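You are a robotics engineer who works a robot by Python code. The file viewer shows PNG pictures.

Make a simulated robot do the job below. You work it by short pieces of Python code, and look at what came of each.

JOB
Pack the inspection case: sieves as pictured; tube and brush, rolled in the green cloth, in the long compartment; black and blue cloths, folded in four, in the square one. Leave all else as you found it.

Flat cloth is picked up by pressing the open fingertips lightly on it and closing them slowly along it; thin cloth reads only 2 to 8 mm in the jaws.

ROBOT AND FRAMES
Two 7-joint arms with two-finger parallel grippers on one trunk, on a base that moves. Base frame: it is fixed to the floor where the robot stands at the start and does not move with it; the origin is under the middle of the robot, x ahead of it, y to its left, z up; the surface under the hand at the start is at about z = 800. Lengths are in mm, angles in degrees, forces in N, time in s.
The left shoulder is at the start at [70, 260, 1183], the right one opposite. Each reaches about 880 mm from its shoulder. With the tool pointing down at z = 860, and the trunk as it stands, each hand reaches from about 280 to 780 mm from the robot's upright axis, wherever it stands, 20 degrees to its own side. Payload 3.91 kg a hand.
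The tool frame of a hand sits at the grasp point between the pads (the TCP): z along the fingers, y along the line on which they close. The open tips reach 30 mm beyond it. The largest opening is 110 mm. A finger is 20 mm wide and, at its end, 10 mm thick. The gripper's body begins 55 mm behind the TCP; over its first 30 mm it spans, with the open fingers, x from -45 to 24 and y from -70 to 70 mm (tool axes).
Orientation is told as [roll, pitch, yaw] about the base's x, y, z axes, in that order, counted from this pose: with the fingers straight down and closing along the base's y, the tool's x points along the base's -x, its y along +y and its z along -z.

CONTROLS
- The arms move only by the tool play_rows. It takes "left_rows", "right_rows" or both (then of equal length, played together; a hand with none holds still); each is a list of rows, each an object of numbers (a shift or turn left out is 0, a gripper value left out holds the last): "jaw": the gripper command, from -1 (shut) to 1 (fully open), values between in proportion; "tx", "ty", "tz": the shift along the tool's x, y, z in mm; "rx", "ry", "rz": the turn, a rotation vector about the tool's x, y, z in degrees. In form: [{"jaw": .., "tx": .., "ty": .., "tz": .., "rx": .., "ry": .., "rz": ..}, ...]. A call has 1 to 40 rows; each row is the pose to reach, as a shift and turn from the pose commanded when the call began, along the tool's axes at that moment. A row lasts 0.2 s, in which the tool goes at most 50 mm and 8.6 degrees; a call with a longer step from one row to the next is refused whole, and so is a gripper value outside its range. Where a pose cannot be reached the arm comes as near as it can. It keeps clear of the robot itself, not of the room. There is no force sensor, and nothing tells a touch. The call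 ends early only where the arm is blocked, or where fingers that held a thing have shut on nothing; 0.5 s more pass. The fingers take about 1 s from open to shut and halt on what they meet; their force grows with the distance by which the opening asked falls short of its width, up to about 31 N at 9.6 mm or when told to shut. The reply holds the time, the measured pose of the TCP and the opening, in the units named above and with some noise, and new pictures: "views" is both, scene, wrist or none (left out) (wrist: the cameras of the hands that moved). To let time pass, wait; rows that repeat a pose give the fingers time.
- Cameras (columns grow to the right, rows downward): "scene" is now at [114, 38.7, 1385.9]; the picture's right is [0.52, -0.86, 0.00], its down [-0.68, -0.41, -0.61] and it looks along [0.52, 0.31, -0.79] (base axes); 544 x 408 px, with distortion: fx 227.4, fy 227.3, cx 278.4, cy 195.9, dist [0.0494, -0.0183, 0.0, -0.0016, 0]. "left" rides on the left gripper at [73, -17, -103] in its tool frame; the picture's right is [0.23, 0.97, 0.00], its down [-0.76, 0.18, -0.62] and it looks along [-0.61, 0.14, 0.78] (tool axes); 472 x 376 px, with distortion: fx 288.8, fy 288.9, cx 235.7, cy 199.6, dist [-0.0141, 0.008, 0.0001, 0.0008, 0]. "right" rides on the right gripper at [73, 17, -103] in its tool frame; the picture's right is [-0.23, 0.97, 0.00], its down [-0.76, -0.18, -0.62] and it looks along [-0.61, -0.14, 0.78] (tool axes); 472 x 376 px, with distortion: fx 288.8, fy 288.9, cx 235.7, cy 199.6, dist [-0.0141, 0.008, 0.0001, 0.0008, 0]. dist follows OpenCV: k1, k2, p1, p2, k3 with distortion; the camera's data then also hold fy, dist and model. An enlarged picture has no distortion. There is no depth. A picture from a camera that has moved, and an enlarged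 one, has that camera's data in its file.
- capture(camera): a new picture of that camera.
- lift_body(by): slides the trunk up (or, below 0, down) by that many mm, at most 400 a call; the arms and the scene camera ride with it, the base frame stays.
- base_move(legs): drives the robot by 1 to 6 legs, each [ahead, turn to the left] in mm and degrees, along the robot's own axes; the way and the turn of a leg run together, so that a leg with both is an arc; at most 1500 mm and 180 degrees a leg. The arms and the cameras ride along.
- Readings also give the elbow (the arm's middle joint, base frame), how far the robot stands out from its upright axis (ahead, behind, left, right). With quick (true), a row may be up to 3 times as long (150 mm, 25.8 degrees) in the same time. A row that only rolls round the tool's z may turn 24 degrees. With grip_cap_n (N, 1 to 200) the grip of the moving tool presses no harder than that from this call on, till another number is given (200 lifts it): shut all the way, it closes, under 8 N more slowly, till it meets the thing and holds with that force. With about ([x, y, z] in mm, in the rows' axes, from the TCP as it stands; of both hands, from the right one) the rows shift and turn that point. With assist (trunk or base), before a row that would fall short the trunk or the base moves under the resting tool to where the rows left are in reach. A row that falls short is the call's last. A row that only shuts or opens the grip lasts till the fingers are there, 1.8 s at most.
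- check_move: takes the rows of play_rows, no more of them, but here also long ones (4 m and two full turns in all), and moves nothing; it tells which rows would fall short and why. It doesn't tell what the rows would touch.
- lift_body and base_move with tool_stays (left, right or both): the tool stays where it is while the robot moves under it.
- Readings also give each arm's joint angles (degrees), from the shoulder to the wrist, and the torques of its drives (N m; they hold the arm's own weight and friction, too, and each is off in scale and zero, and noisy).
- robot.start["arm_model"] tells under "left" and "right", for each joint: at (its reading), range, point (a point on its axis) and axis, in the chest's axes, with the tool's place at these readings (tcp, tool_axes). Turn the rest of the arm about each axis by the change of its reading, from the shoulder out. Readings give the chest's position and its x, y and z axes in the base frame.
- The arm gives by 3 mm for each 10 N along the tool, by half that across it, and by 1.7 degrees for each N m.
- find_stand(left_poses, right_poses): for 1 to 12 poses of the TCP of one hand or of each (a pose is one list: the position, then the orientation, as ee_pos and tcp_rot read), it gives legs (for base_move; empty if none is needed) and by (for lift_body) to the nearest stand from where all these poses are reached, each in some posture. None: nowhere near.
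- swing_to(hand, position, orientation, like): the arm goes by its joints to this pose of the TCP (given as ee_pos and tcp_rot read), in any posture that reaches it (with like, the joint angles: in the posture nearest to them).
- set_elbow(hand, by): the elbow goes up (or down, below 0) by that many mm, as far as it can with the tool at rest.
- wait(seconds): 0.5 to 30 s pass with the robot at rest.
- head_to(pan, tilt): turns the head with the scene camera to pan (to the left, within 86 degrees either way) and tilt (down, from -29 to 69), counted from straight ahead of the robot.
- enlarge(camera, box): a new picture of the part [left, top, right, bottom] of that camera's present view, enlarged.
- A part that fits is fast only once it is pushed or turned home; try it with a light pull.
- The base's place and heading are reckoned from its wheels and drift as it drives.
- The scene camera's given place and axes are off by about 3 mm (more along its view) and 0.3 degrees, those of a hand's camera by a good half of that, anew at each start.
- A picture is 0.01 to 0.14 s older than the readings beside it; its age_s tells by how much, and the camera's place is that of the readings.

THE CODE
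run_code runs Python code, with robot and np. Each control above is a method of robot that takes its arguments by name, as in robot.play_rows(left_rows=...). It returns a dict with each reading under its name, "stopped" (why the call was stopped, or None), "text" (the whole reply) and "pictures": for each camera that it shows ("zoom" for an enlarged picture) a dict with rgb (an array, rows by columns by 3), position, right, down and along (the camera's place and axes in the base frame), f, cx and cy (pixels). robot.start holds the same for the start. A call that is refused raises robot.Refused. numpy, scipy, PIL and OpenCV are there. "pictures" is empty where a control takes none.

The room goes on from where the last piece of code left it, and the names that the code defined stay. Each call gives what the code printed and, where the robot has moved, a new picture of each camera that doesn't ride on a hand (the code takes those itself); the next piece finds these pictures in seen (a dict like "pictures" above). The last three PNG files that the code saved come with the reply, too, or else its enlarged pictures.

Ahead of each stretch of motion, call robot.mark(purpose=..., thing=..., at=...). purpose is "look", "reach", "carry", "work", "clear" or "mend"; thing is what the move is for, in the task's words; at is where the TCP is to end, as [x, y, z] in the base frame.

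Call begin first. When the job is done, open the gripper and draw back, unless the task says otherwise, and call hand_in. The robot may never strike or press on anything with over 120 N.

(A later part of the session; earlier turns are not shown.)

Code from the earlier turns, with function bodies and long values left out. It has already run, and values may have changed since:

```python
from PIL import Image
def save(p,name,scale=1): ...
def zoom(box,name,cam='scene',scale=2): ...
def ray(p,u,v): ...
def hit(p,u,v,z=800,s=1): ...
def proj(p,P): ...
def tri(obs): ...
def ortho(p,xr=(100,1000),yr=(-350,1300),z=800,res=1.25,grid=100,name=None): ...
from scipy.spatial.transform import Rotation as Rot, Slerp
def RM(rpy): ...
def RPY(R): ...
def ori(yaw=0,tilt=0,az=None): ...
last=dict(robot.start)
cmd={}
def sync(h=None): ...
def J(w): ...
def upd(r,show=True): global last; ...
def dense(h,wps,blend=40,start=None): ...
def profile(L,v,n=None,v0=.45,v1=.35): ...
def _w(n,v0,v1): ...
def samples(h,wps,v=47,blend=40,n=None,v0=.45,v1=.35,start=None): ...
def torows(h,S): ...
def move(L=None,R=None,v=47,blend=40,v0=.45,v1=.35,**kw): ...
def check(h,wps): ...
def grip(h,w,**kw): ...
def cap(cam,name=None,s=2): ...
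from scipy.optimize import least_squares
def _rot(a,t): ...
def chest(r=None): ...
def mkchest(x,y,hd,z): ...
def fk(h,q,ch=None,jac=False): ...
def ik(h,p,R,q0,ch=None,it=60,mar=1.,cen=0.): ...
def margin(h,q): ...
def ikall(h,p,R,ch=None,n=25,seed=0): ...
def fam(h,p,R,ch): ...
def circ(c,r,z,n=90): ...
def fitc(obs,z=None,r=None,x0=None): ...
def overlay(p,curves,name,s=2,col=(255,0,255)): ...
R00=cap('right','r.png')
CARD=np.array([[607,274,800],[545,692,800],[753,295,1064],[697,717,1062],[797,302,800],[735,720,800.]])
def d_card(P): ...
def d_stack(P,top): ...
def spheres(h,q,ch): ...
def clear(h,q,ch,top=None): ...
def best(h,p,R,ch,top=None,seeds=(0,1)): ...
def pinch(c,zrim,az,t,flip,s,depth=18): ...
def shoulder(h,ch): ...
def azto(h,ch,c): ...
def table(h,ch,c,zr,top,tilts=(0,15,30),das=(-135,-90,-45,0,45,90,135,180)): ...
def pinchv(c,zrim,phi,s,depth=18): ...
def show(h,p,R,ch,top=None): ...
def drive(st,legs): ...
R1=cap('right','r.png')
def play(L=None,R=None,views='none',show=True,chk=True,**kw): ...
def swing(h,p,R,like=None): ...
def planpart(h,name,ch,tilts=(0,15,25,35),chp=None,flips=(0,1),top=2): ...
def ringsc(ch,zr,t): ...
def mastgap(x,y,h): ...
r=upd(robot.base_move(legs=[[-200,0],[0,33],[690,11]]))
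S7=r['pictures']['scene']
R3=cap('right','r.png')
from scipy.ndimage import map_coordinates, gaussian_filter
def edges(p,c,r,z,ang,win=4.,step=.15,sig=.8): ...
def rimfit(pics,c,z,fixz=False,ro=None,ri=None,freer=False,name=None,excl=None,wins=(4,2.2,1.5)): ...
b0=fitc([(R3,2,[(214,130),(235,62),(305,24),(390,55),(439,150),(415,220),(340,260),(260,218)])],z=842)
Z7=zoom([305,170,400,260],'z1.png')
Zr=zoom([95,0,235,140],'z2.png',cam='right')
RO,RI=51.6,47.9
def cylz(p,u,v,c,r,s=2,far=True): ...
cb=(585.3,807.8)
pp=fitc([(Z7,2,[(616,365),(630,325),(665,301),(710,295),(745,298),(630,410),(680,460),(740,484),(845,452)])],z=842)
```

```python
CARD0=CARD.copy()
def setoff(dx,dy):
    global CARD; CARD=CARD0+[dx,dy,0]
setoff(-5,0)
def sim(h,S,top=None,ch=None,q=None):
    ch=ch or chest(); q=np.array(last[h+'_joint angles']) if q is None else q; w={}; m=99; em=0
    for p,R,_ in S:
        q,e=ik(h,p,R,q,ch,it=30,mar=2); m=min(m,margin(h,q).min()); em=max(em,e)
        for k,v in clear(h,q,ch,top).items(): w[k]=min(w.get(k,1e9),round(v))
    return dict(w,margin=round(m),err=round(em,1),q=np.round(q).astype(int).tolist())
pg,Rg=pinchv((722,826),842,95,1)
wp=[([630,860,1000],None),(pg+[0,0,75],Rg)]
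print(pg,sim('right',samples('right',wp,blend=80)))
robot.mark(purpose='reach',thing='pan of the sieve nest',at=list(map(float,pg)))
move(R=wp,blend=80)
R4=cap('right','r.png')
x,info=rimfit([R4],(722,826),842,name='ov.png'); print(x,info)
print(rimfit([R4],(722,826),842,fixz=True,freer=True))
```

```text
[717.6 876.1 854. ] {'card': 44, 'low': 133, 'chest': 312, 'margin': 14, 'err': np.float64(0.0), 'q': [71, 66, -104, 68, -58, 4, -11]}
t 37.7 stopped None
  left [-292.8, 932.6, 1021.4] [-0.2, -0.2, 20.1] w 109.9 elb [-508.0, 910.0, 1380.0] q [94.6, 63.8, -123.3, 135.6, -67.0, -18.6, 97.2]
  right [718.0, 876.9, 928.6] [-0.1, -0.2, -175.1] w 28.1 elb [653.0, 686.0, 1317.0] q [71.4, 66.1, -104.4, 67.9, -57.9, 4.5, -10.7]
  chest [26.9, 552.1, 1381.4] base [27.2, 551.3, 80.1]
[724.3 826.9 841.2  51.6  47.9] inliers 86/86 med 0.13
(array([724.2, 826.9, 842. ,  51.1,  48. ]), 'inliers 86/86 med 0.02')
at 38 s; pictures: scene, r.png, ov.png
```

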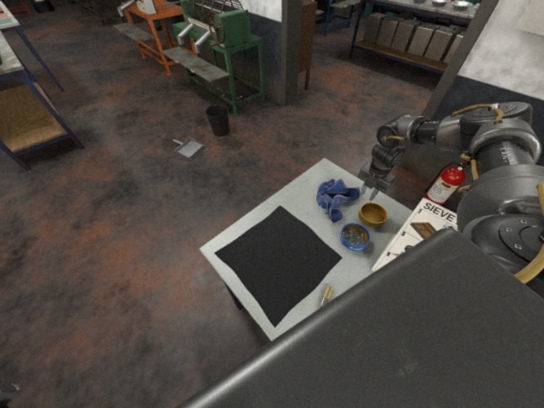

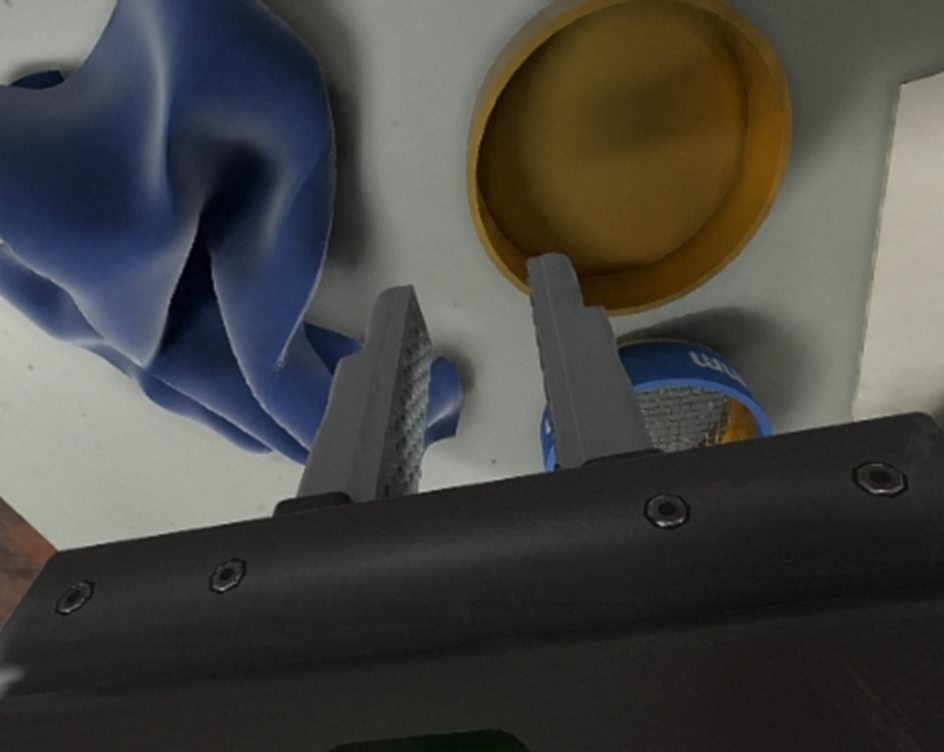

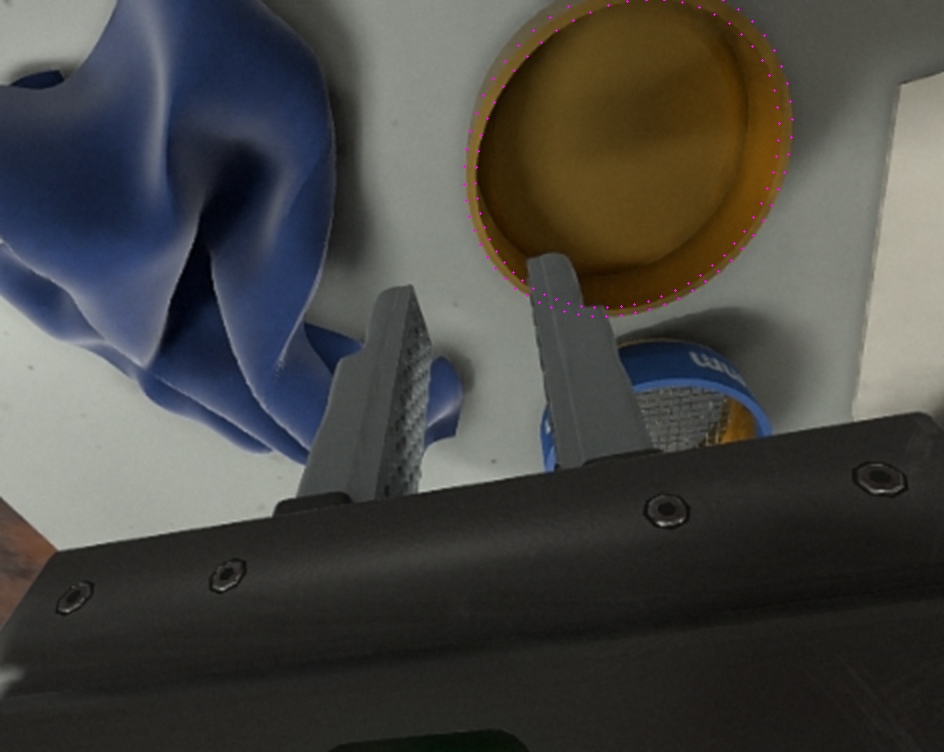

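```python
def pinch(c,zrim,az,t,flip,s,depth=21):
    R=ori(az+(180 if flip else 0),t,az); tip=np.array([c[0],c[1],zrim-depth+7*np.sin(np.radians(t))])-s*49.7*R[:,1]
    return tip-30*R[:,2],R
def pinchv(c,zrim,phi,s,depth=21):
    return pinch(c,zrim,phi+90 if s==1 else phi-90,0,0,s,depth)
def pose(h,r=None):
    r=r or last; return np.array(r[h+'_ee_pos'],float),RM(r[h+'_tcp_rot'])
def intool(h,P,r=None):
    p,R=pose(h,r); return R.T@(np.array(P[:3])-p)
pg,Rg=pinchv((724.2,826.9),842,95,1)
move(R=[(pg,Rg)],v=35,show=False)
grip('right',0)
R5=cap('right','r.png')
print(rimfit([R5],(724.2,826.9),842,ro=51.1,ri=48,fixz=True,name='ov.png'))
print(rimfit([R4,R5],(724.2,826.9),842,freer=True))
```

```text
t 39.7 stopped None
  left [-293.0, 932.7, 1021.3] [-0.3, -0.2, 20.1] w 109.9 elb [-508.0, 910.0, 1380.0] q [94.6, 63.8, -123.3, 135.6, -67.0, -18.6, 97.2]
  right [719.7, 876.5, 850.1] [0.0, -0.1, -175.2] w 3.0 elb [629.0, 715.0, 1264.0] q [60.8, 58.1, -105.0, 54.1, -48.2, 9.2, -13.1]
  chest [26.7, 552.3, 1381.4] base [27.2, 551.3, 80.1]
(array([724.5, 827.4, 842. ,  51.1,  48. ]), 'inliers 56/71 med 0.23')
(array([723.3, 826.3, 839.4,  51.8,  48.7]), 'inliers 151/159 med 0.01')
at 40 s; pictures: scene, r.png, ov.png
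```

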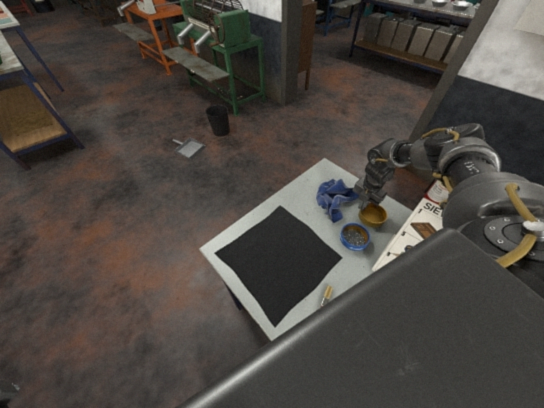

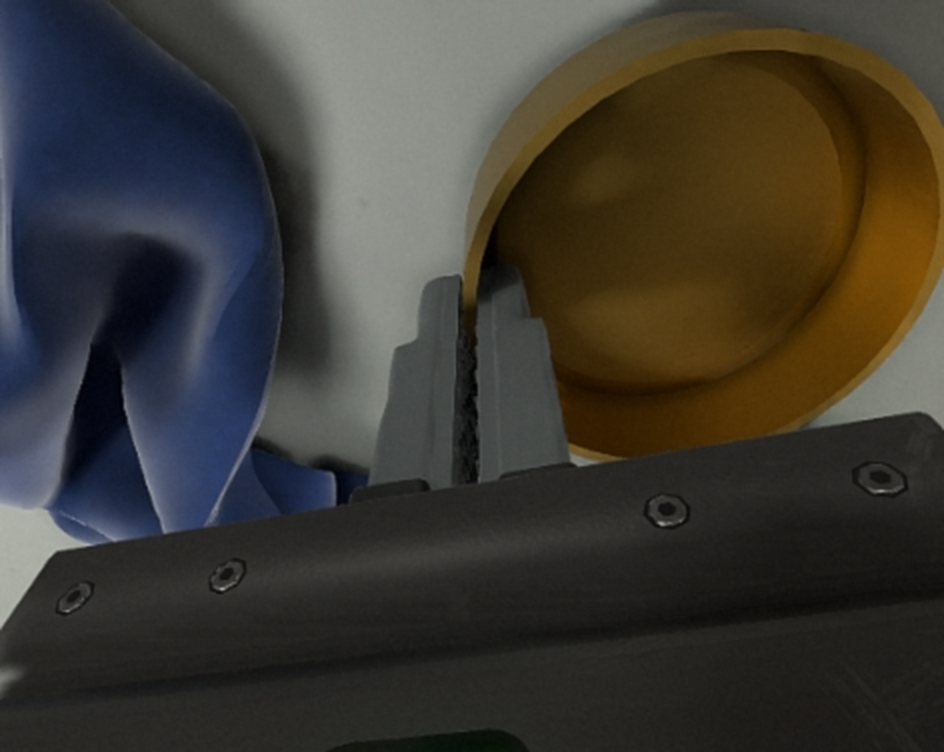

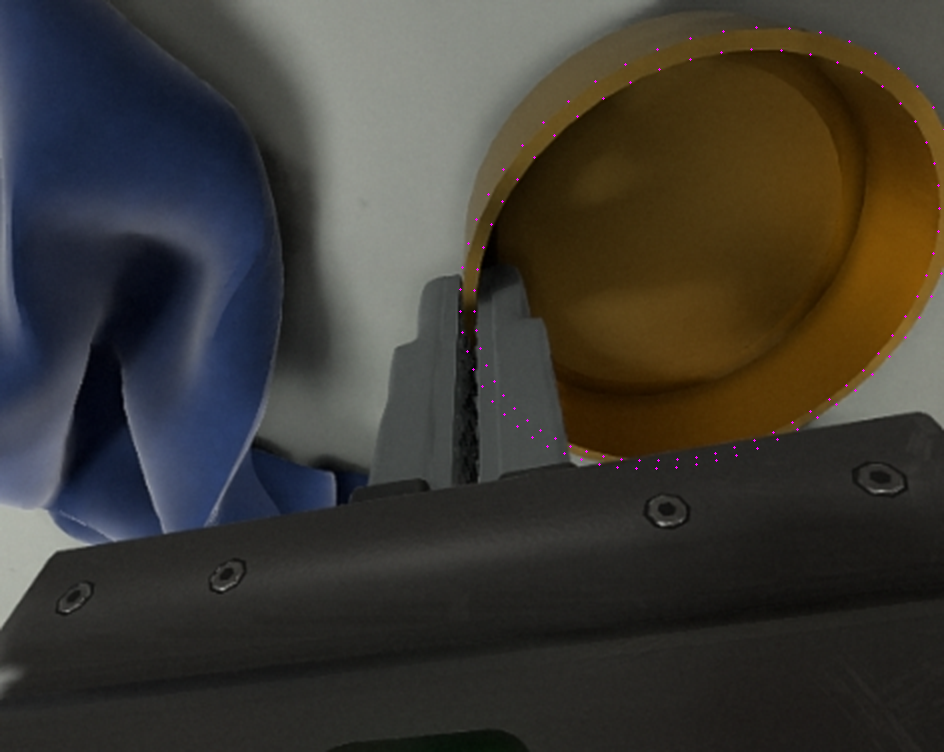

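```python
RO,RI=52.1,48.4; ZR=839.4
def held_clear(S,s=1):
    a=np.linspace(0,2*np.pi,16); o=1e9
    for p,R,_ in S:
        c=p+50*s*R[:,1]; P=np.r_[np.c_[c[0]+52*np.cos(a),c[1]+52*np.sin(a),np.full(16,c[2]-50)],np.c_[c[0]+52*np.cos(a),c[1]+52*np.sin(a),np.full(16,c[2]-10)]]; o=min(o,d_card(P).min())
    return round(o)
c,C=chest(); pe=c+C@np.array([120,-490,0]); pe[2]=990
wp=[(pg+[0,8,70],None),([600,880,975],None),([490,780,990],ori(175)),(pe,ori(160))]
S=samples('right',wp,blend=80); sm=sim('right',S); print(pe,sm,held_clear(S))
st=last['robot x, y, heading']; legs=[(0,-55),(140,-15)]; tr=drive(st,legs)
print('mast',min(mastgap(*s) for s in tr),'card',min(clear('right',np.array(sm['q']),mkchest(*s,1383))['card'] for s in tr[::3]))
prel=C.T@(pe-c); Rrel=C.T@ori(160)
print('pan-card',held_clear([(mkchest(*s,1382)[0]+mkchest(*s,1382)[1]@prel,mkchest(*s,1382)[1]@Rrel,0) for s in tr]))
```

```text
[530.  586.7 990. ] {'card': 83, 'low': 75, 'chest': 216, 'margin': 5, 'err': np.float64(0.1), 'q': [60, 106, -114, 139, -43, -31, 28]} 48
  -> 27 551 25
  -> 160 594 10
mast 48.98467455474356 card 89.84224745939669
pan-card 68
at 40 s; pictures: none, as the robot has not moved
```

```python
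pe=c+C@np.array([135,-500,0]); pe[2]=985
wp=[(pg+[0,8,70],None),([600,880,975],None),([500,780,985],ori(175)),(pe,ori(160))]
robot.mark(purpose='carry',thing='pan of the sieve nest',at=[391,78,858])
move(R=wp,blend=80)
R6=cap('right','r.png')
p,R=pose('right'); x,info=rimfit([R6],p+R@[0,50.3,10.7],p[2]-10.7,ro=51.8,ri=48.7); print(x,info,intool('right',x))
```

```text
t 42.8 stopped None
  left [-292.8, 932.7, 1021.3] [-0.3, -0.1, 20.1] w 109.9 elb [-508.0, 910.0, 1380.0] q [94.5, 63.8, -123.4, 135.6, -66.9, -18.7, 97.2]
  right [543.0, 600.7, 984.9] [0.1, -0.2, 160.2] w 3.0 elb [652.0, 449.0, 1402.0] q [62.4, 104.4, -113.8, 135.8, -45.5, -27.8, 28.1]
  chest [27.0, 552.4, 1381.8] base [27.2, 551.3, 80.2]
[524.7 553.2 970.5  51.8  48.7] inliers 61/81 med 0.23 [-1.1 50.8 14.5]
at 43 s; pictures: scene, r.png
```

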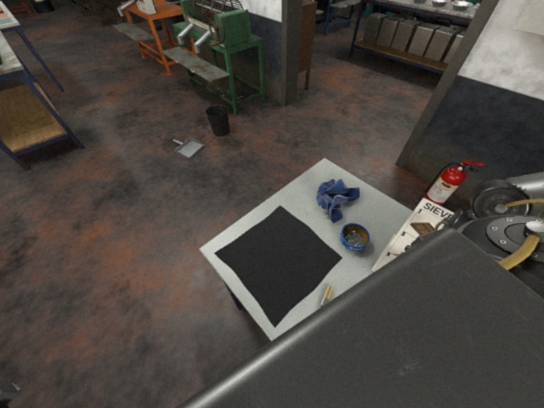

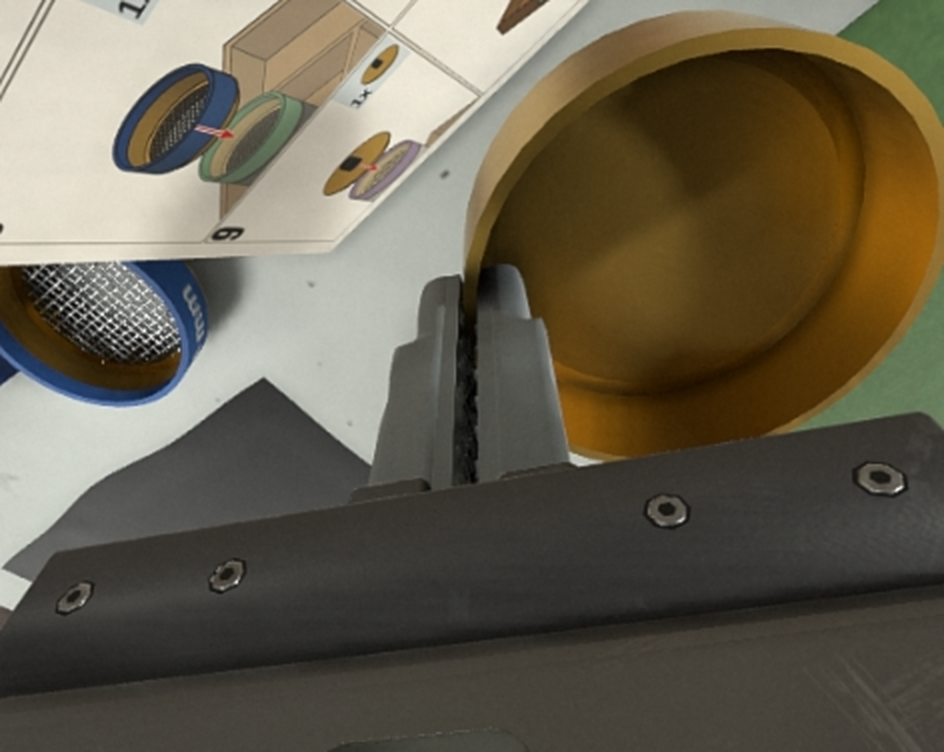

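```python
r=upd(robot.base_move(legs=[[0,-55],[140,-15]])); sync(); S8=r['pictures']['scene']; save(S8,'s.png',2.5)
R7=cap('right','r.png')
```

```text
t 47.3 stopped None
  left [406.6, 1026.5, 1021.4] [-0.2, -0.2, -49.8] w 109.9 elb [312.0, 1221.0, 1379.0] q [94.4, 63.8, -123.2, 135.7, -67.0, -18.8, 97.2]
  right [383.6, 127.6, 985.3] [-0.1, -0.2, 89.9] w 3.0 elb [279.0, -27.0, 1402.0] q [62.2, 104.4, -113.7, 135.8, -45.3, -27.9, 28.5]
  chest [159.8, 595.5, 1381.8] base [158.9, 597.5, 10.5]
at 47 s; pictures: scene, s.png, r.png
```

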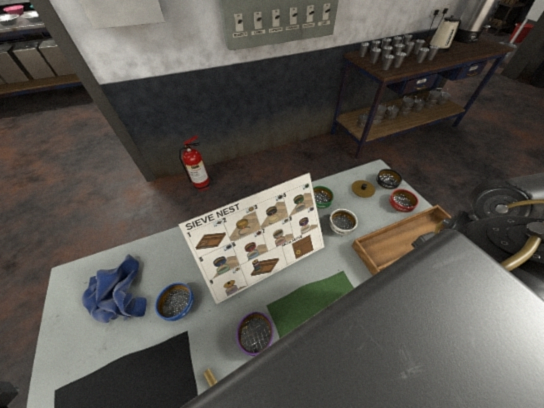

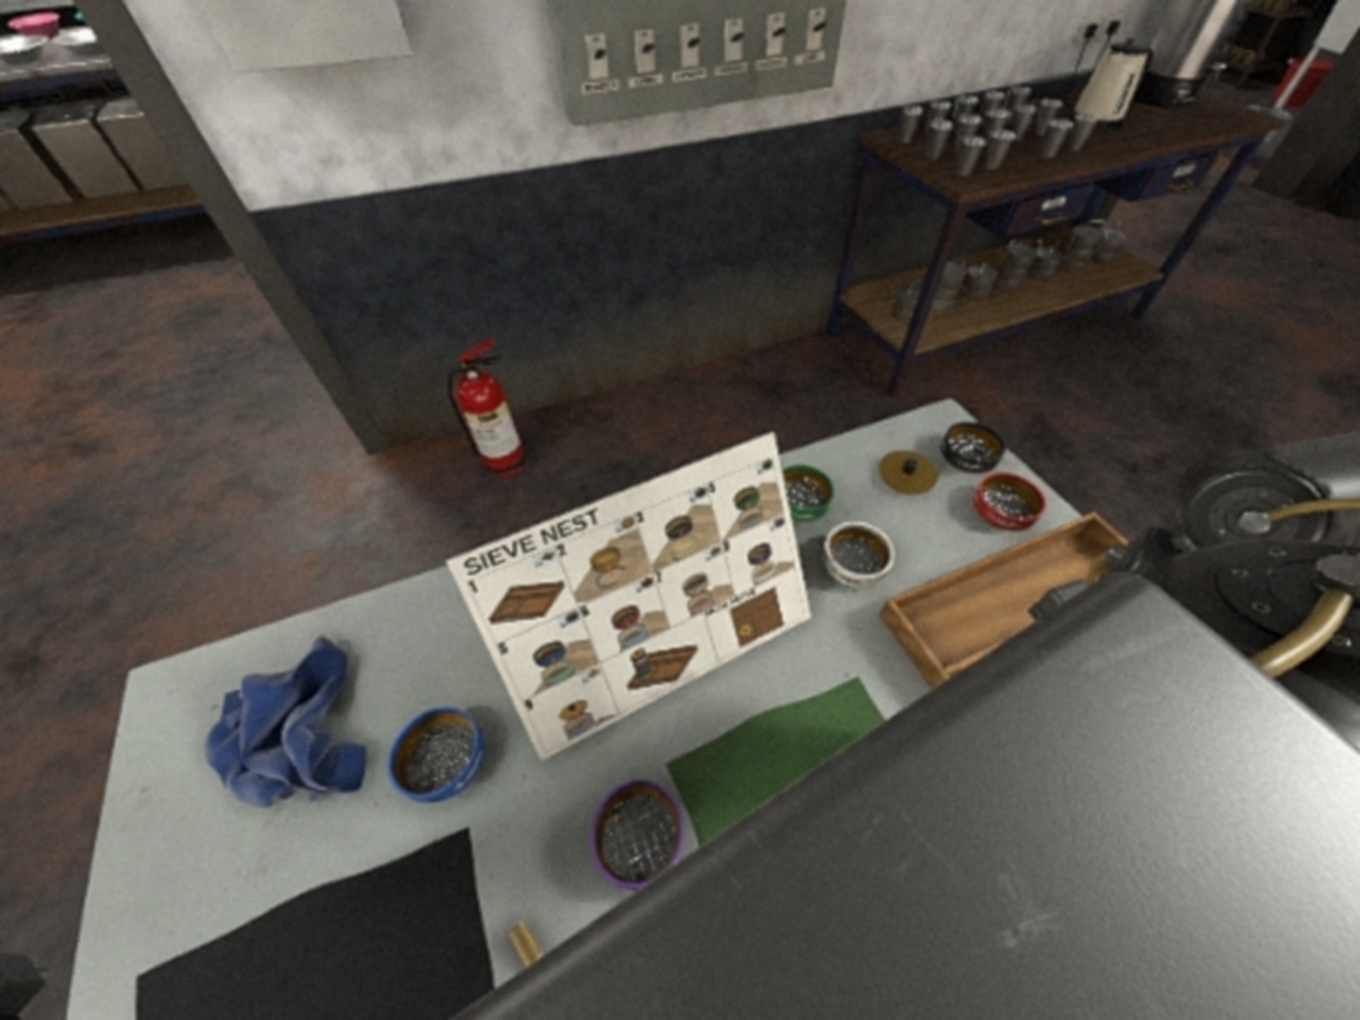

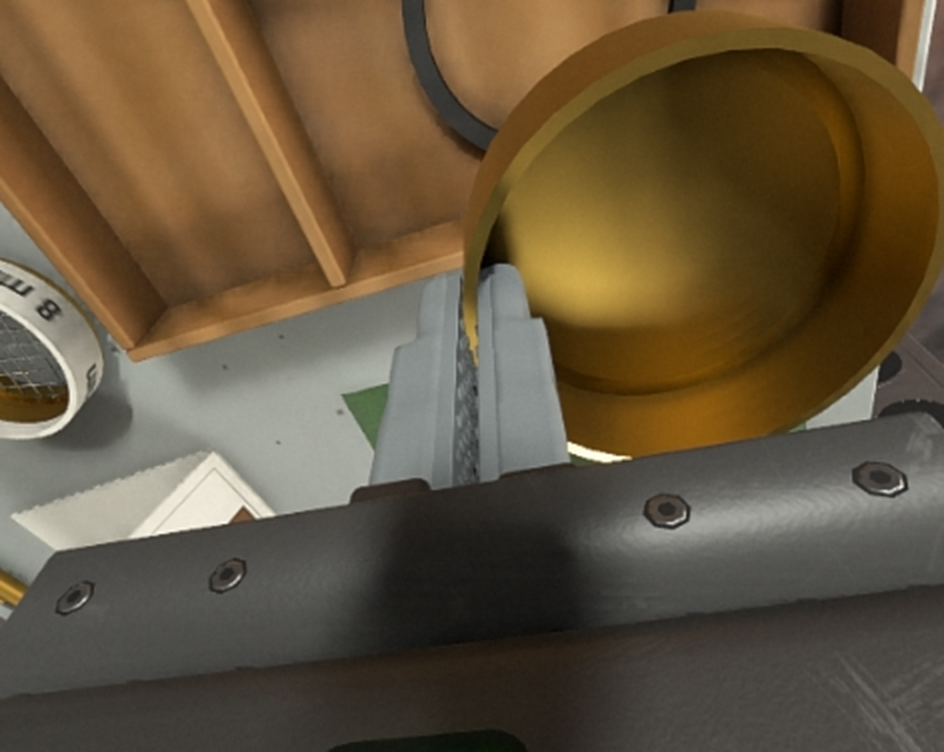

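```python
def ringfit(pics,c,z,ro,ri,fixr=True,fixz=True,wins=(5,2.5,1.5),mask=None,name=None):
    x=np.array([c[0],c[1],z,ro,ri],float)
    for win in wins:
        O=[];D=[];K=[];UV=[]
        for k,p in enumerate(pics):
            a0=np.arctan2(x[1]-p['position'][1],x[0]-p['position'][0])
            for kind,(r,ang) in enumerate(((x[3],a0+np.radians(np.arange(-100,101,2.))),(x[4],a0+np.pi+np.radians(np.arange(-100,101,2.))))):
                for u,v,g in edges(p,x,r,x[2],ang,win):
                    if g<3 or (mask and not mask(p,u,v)): continue
                    o,d=ray(p,u,v); O.append(o);D.append(d);K.append(kind);UV.append((k,u,v))
        O=np.array(O);D=np.array(D);K=np.array(K)
        def f(y):
            P=(O+D*((y[2]-O[:,2])/D[:,2])[:,None])[:,:2]
            return np.r_[np.linalg.norm(P-y[:2],axis=1)-np.where(K==0,y[3],y[4]),(100 if fixz else 0)*(y[2]-z),(100 if fixr else 0)*(y[3]-ro),(100 if fixr else 0)*(y[4]-ri)]
        s=least_squares(f,x,loss='cauchy',f_scale=.4); x=s.x
    res=np.abs(s.fun[:-3])
    if name: overlay(pics[0],[circ(x,x[3],x[2],60),circ(x,x[4],x[2],60)],name)
    return x,f'inliers {(res<.5).sum()}/{len(res)} med {np.median(res):.2f}'
print('old',ringfit([R00,R1],(339.6,78),812,59,49,fixr=False,fixz=False))
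for z in (809,812,815): print(z,ringfit([R00],(339.6,78),z,59,49,fixr=False),ringfit([R1],(339.6,78),z,59,49,fixr=False))
print('case corner',hit(R7,131,361,850,2),'card',hit(R7,214,452,800,2),hit(R7,11,516,800,2),'green',hit(R7,342,394,800,2))
print(fitc([(R7,2,[(402,5),(408,50),(428,95),(460,133),(483,150),(696,5)])],z=812,r=59), fitc([(R7,2,[(424,5),(430,45),(445,80),(470,110),(497,129),(673,5)])],z=812,r=49))
```

```text
old (array([339.3,  76.5, 816.2,  58.1,  48.4]), 'inliers 295/380 med 0.24')
809 (array([341.9,  78.1, 809. ,  59. ,  49.6]), 'inliers 182/202 med 0.17') (array([340.8,  80. , 809. ,  58.9,  49.9]), 'inliers 149/183 med 0.18')
812 (array([341. ,  77.5, 812. ,  58.5,  49.2]), 'inliers 184/202 med 0.14') (array([340. ,  78.8, 812. ,  58.4,  49.5]), 'inliers 150/183 med 0.17')
815 (array([340.2,  77. , 815. ,  58. ,  48.7]), 'inliers 186/202 med 0.15') (array([339.2,  77.5, 815. ,  57.9,  49.1]), 'inliers 150/184 med 0.19')
case corner [571.1 178.1 850. ] card [602.8 285.2 800. ] [789.7 311.4 800. ] green [497.8 257.4 800. ]
(array([341.,  84., 812.,  59.]), 0.34) (array([341.3,  83.3, 812. ,  49. ]), 0.25)
at 47 s; pictures: none, as the robot has not moved
```

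```python
setoff(-4,10); RING=np.array([340.3,82.5])
Rp=ori(90); off=np.array([-.6,50.3,10.7])
def tcp_for(c,zrim,R,off): return np.array([c[0],c[1],zrim])-R@off
pp=tcp_for(RING,846,Rp,off); print(pp)
robot.mark(purpose='carry',thing='pan of the sieve nest',at=list(map(float,pp)))
move(R=[(pp+[0,5,85],Rp),(pp+[0,0,50],Rp)],v=40)
R8=cap('right','r.png'); Zr=zoom([190,0,400,140],'z1.png',cam='right')
```

```text
[390.6  81.9 856.7]
t 48.5 stopped None
  left [407.3, 1026.4, 1021.3] [-0.2, -0.2, -49.8] w 109.9 elb [312.0, 1221.0, 1380.0] q [94.4, 63.8, -123.2, 135.7, -67.0, -18.8, 97.2]
  right [391.0, 81.8, 906.5] [-0.1, -0.2, 89.9] w 3.0 elb [321.0, -25.0, 1375.0] q [58.2, 96.2, -125.8, 118.1, -24.5, -22.5, 16.4]
  chest [160.7, 595.4, 1381.8] base [158.8, 597.4, 10.5]
at 49 s; pictures: scene, r.png, z1.png
```

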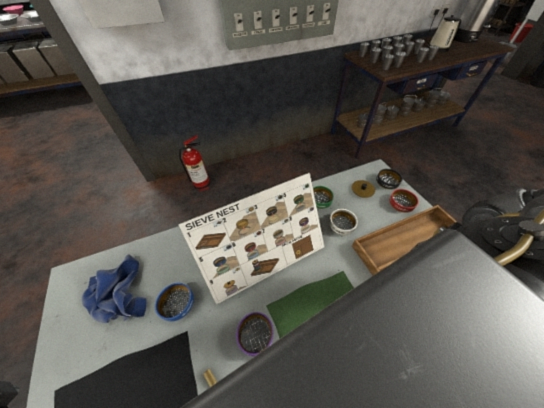

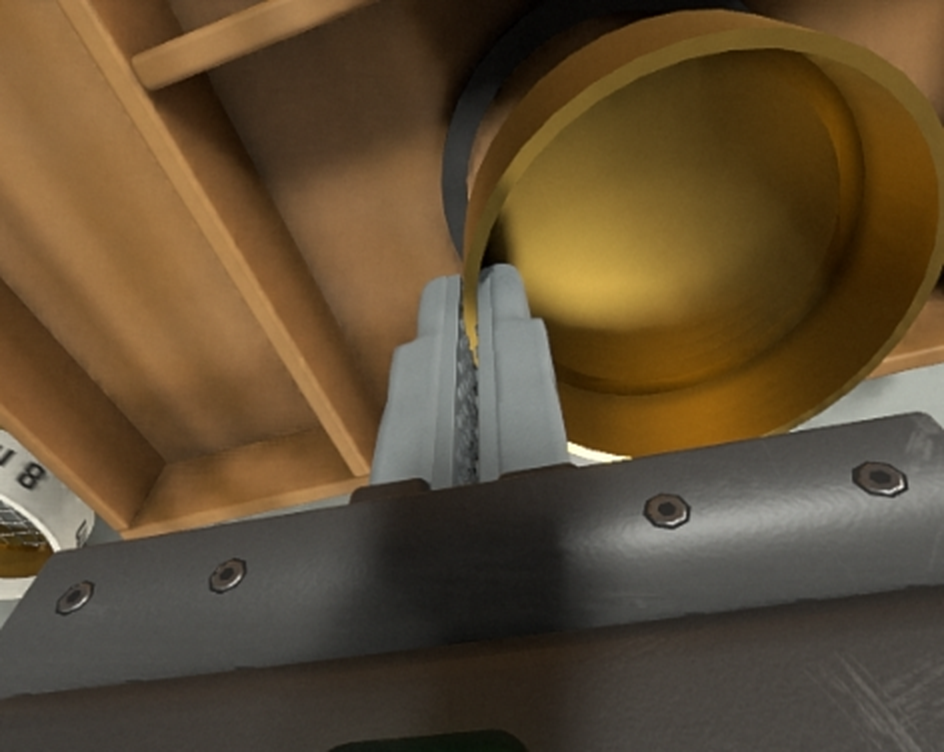

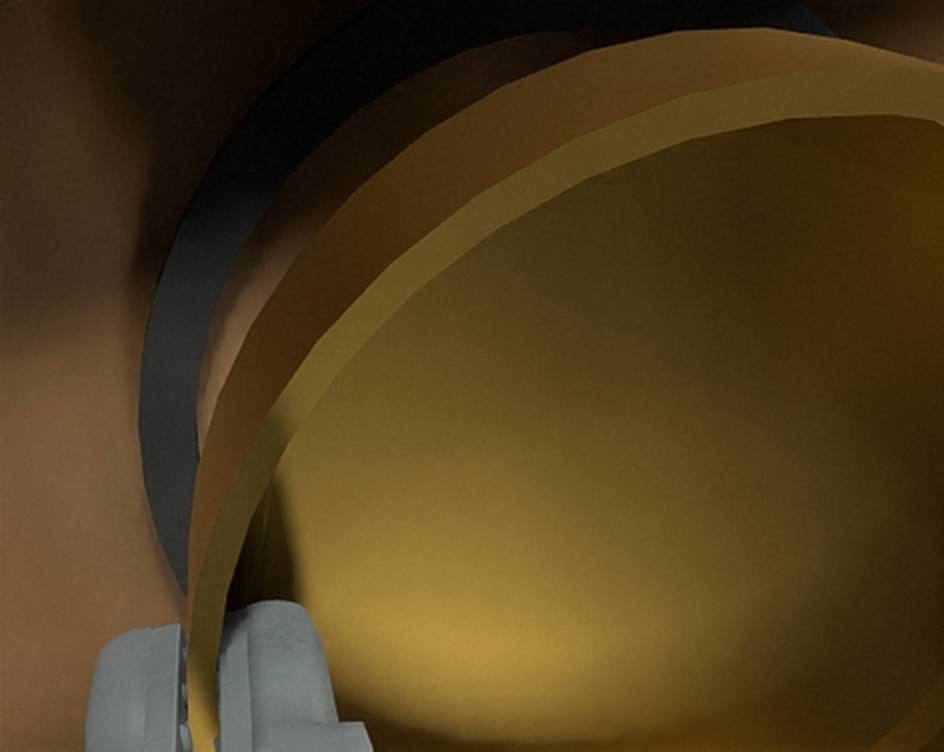

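```python
inn=[(196,420),(205,345),(232,260),(280,188),(350,115),(430,62),(500,38),(570,29)]
out=[(139,420),(145,335),(170,250),(215,160),(290,70),(375,3),(150,510),(183,590)]
print(fitc([(Zr,2,inn),(R7,2,[(424,5),(430,45),(445,80),(470,110),(497,129),(673,5)])],x0=814))
print(fitc([(Zr,2,out),(R7,2,[(402,5),(408,50),(428,95),(460,133),(483,150),(696,5)])],x0=814))
print(fitc([(Zr,2,inn)],z=815,r=48.8),fitc([(Zr,2,out)],z=815,r=58))
print('case corner',tri([(R7,131,361,2),(R8,121,541,2)]),'floor corner',tri([(R7,166,306,2),(R8,164,461,2)]))
```

```text
(array([341.9,  82.2, 818.2,  48.3]), 0.23)
(array([341.2,  84.4, 812.3,  58.5]), 0.18)
(array([341.9,  83.4, 815. ,  48.8]), 0.13) (array([341.3,  83.6, 815. ,  58. ]), 0.07)
case corner (array([573.2, 178.8, 848.3]), [0.7, 0.7]) floor corner (array([568.7, 172.6, 805.1]), [0.0, 0.0])
at 49 s; pictures: none, as the robot has not moved
```

```python
RING=np.array([341.5,83.5]); pp=tcp_for(RING,845.5,Rp,off)
def st8(h='right',r=None):
    r=r or last; p,R=pose(h,r); print('  cmd',cmd[h][0],'meas-cmd',p-cmd[h][0],'rot err',np.degrees(Rot.from_matrix(R@cmd[h][1].T).as_rotvec()),'w',r[h+'_width'],'tq',r[h+'_joint torques'])
st8()
move(R=[(pp+[0,0,20],Rp),(pp+[0,0,1],Rp)],v=18,show=False); st8()
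Ra=cap('right')
robot.mark(purpose='work',thing='pan of the sieve nest',at=list(map(float,pp-[0,0,3])))
move(R=[(pp+[0,0,-4],Rp)],v=3,show=False); st8()
Rb=cap('right','r.png')
```

```text
cmd [390.6  81.9 906.7] meas-cmd [ 0.4 -0.1 -0.2] rot err [ 0.2 -0.1 -0.1] w 3.0 tq [1.0, 8.07, 1.5, -0.39, -0.25, -0.04, -0.06]
  cmd [391.8  82.9 857.2] meas-cmd [ 0.7 -0.3  0.8] rot err [ 0.1  0.1 -0.1] w 3.0 tq [3.1, 9.19, 0.6, -0.98, 0.12, 0.2, -0.11]
  cmd [391.8  82.9 852.2] meas-cmd [ 0.6 -0.3  5.8] rot err [ 0.1 -0.  -0.1] w 3.0 tq [1.46, 8.27, -0.65, -1.05, -0.34, 0.31, -0.05]
at 51 s; pictures: scene, r.png
```

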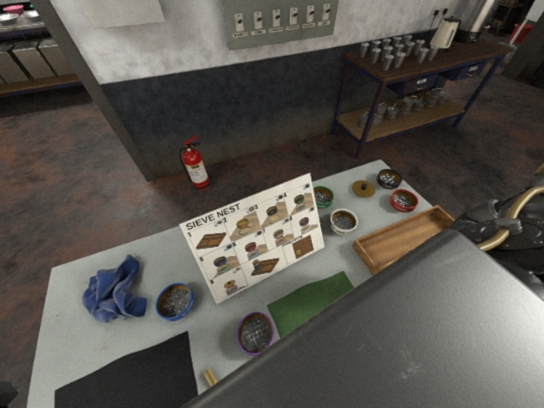

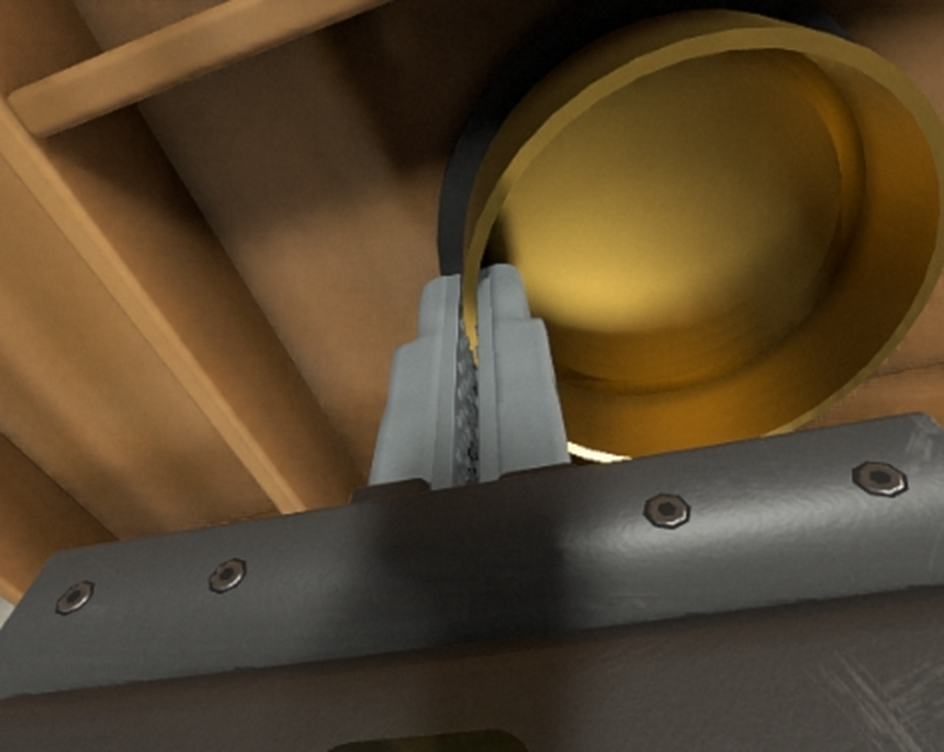

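```python
move(R=[([pp[0],pp[1],861.5],Rp)],v=5,show=False); st8()
Rc=cap('right','r.png')
```

```text
cmd [391.8  82.9 861.5] meas-cmd [ 0.7 -0.8  0. ] rot err [ 0.1 -0.  -0.1] w 3.0 tq [3.25, 11.73, 0.75, -0.46, -0.22, 0.09, -0.11]
at 52 s; pictures: scene, r.png
```

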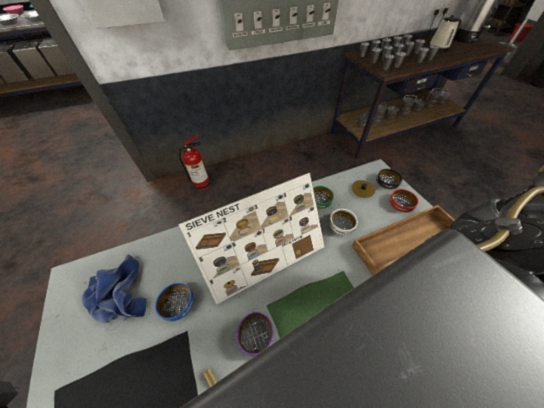

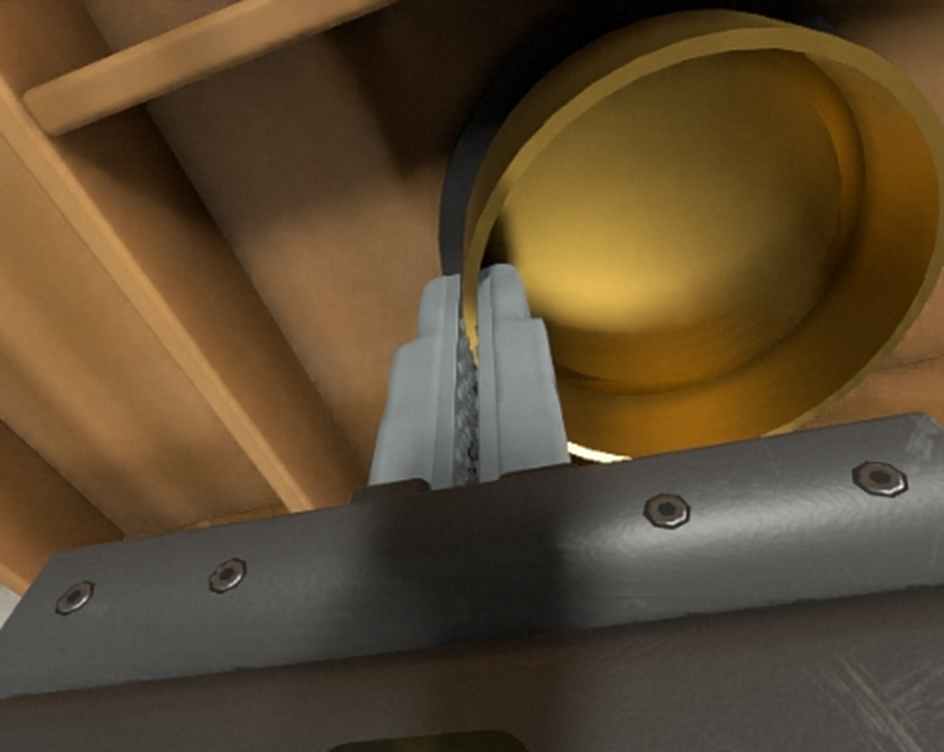

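```python
def crop(p,u,v,w=40,s=10,ps=2):
    u=(u+.5)/ps-.5;v=(v+.5)/ps-.5; u0=int(round(u))-w//2; v0=int(round(v))-w//2
    im=Image.fromarray(np.asarray(p['rgb']).astype(np.uint8)).crop((u0,v0,u0+w,v0+w)).resize((w*s,w*s),Image.BICUBIC); return im,(u0,v0)
ims=[crop(R7,166,306),crop(R8,164,461),crop(R00,524,330),crop(R1,487,341),crop(R1,143,280),crop(R1,878,30)]
M=Image.new('RGB',(1200,800))
for i,(im,o) in enumerate(ims):
    a=np.asarray(im).astype(float); a=(a-a.min())/(np.percentile(a,99)-a.min())*255; M.paste(Image.fromarray(np.clip(a,0,255).astype(np.uint8)),(400*(i%3),400*(i//3))); print(o)
M.save('m.png')
```

```text
(63, 133)
(62, 210)
(242, 145)
(223, 150)
(51, 120)
(419, -5)
at 52 s; pictures: m.png
```

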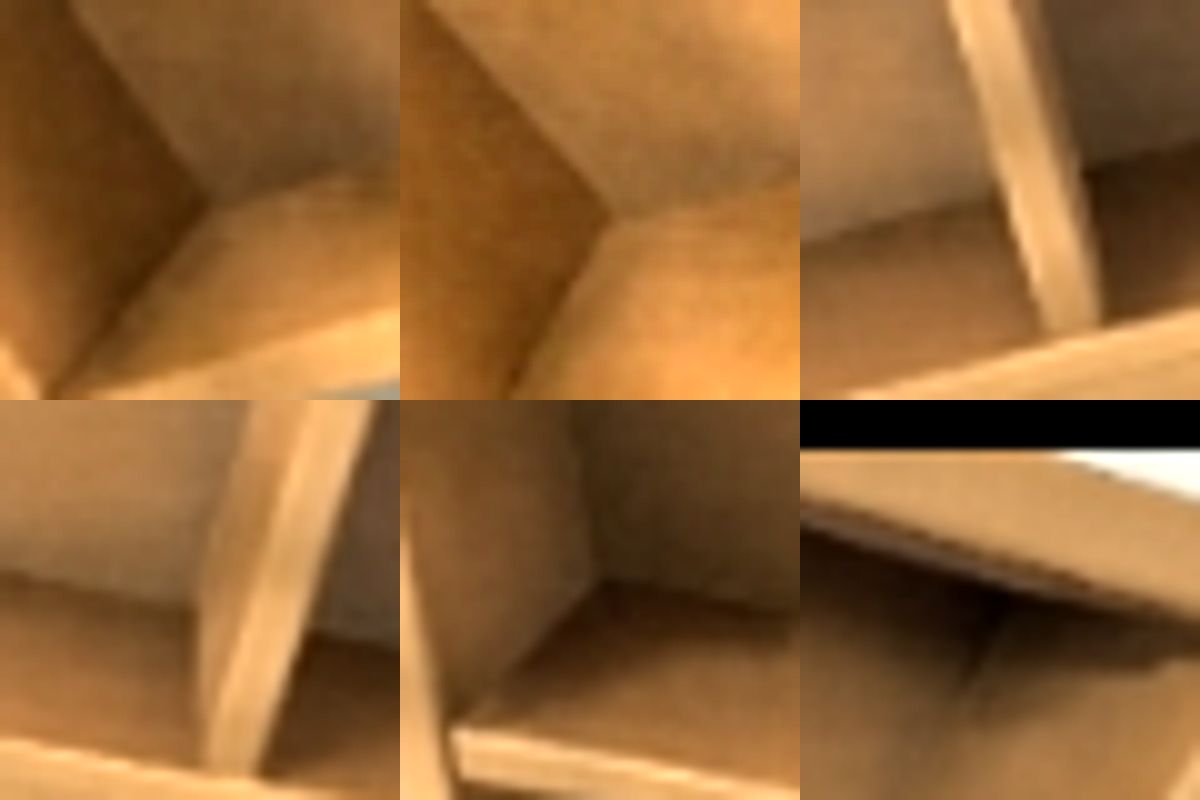

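```python
print('floor',tri([(R7,83.1,152.7),(R8,82.6,231.4)]))
robot.mark(purpose='work',thing='pan of the sieve nest',at=[float(pp[0]),float(pp[1]),858])
move(R=[([pp[0],pp[1],870],Rp),([pp[0],pp[1],846],Rp)],v=8,blend=0,show=False); st8()
Rd=cap('right','r.png')
```

```text
floor (array([565.3, 171.1, 808.9]), [0.2, 0.2])
  cmd [391.8  82.9 846. ] meas-cmd [ 1.1 -0.4 10.9] rot err [ 0.1 -0.  -0.2] w 3.0 tq [-0.64, 3.69, -1.75, -1.07, -0.32, 0.81, -0.06]
at 53 s; pictures: scene, r.png
```

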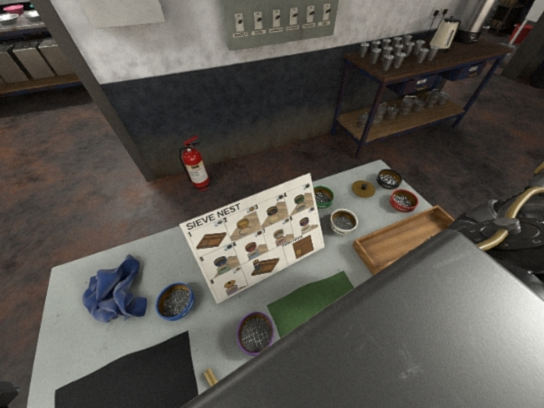

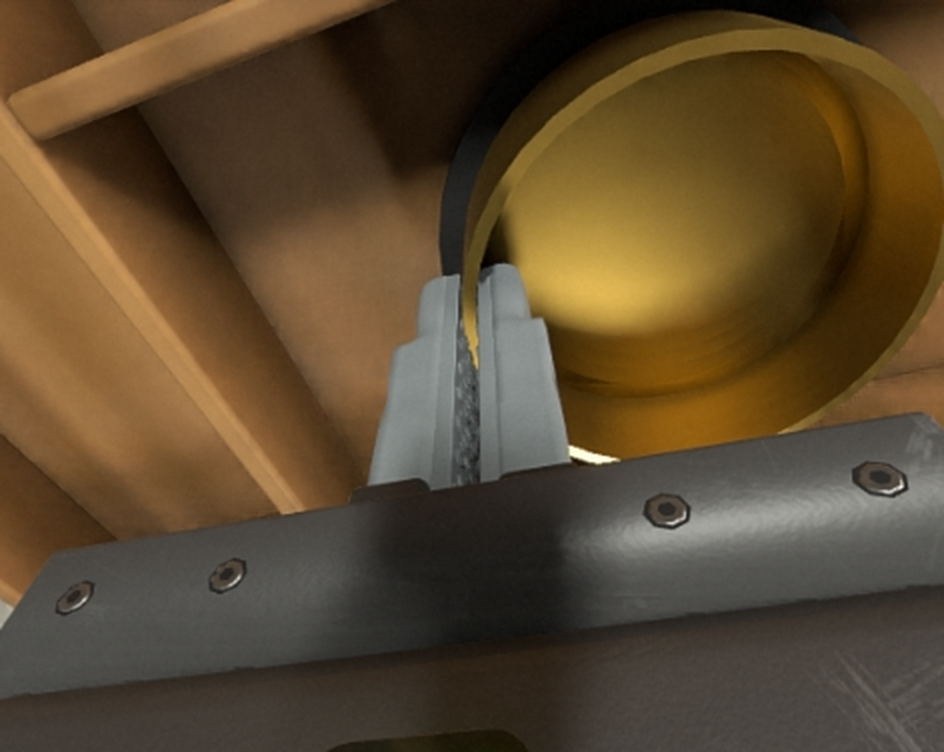

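```python
move(R=[([pp[0],pp[1],859.5],Rp)],v=8,show=False); st8()
Re=cap('right','r.png')
```

```text
cmd [391.8  82.9 859.5] meas-cmd [0.  0.1 0.2] rot err [ 0.1 -0.  -0.1] w 3.0 tq [2.66, 11.5, 0.65, -1.01, -0.11, -0.05, -0.07]
at 54 s; pictures: scene, r.png
```

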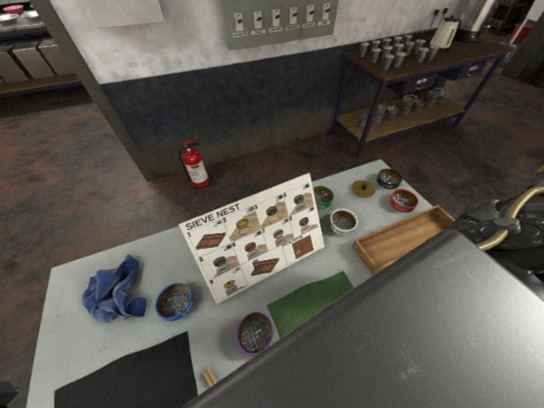

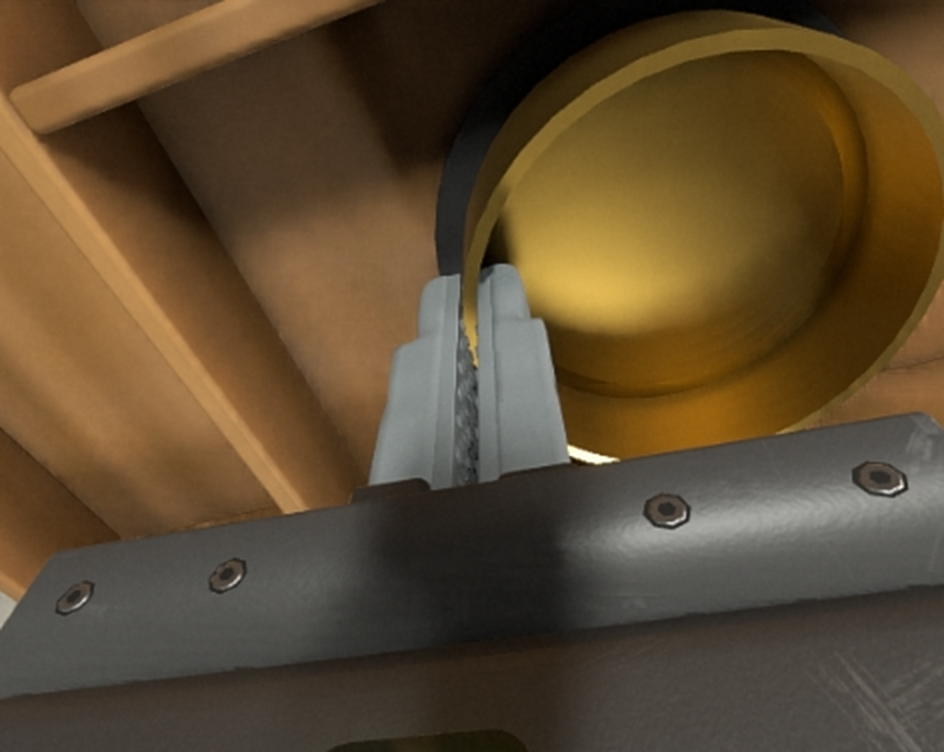

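```python
robot.mark(purpose='clear',thing='pan of the sieve nest',at=[float(pp[0]),float(pp[1]),930])
play(R=[(np.array([pp[0],pp[1],856.5]),Rp,-1.)],show=False)
grip('right',26,show=False)
move(R=[([pp[0],pp[1]-8,935],Rp)],show=False)
R9=cap('right','r.png')
x,info=rimfit([R9],RING,847.4,ro=51.8,ri=48.7,name='ov.png'); print(x,info)
Z8=zoom([310,155,430,245],'z1.png')
for n,c0 in (('black',(800,-155)),('red',(676,-131)),('white',(667,164)),('green',(810,189))): print(n,rimfit([Z8],c0,ZR,fixz=True,wins=(8,4,2)))
```

```text
[340.9  83.3 847.4  51.8  48.7] inliers 95/100 med 0.06
black (array([ 805.3, -155.5,  839.4,   52.1,   48.4]), 'inliers 40/80 med 0.52')
red (array([ 681.6, -132.1,  839.4,   52.1,   48.4]), 'inliers 97/108 med 0.12')
white (array([672.4, 164.2, 839.4,  52.1,  48.4]), 'inliers 105/108 med 0.23')
green (array([817.7, 189.1, 839.4,  52.1,  48.4]), 'inliers 71/91 med 0.12')
at 56 s; pictures: scene, r.png, ov.png, z1.png
```

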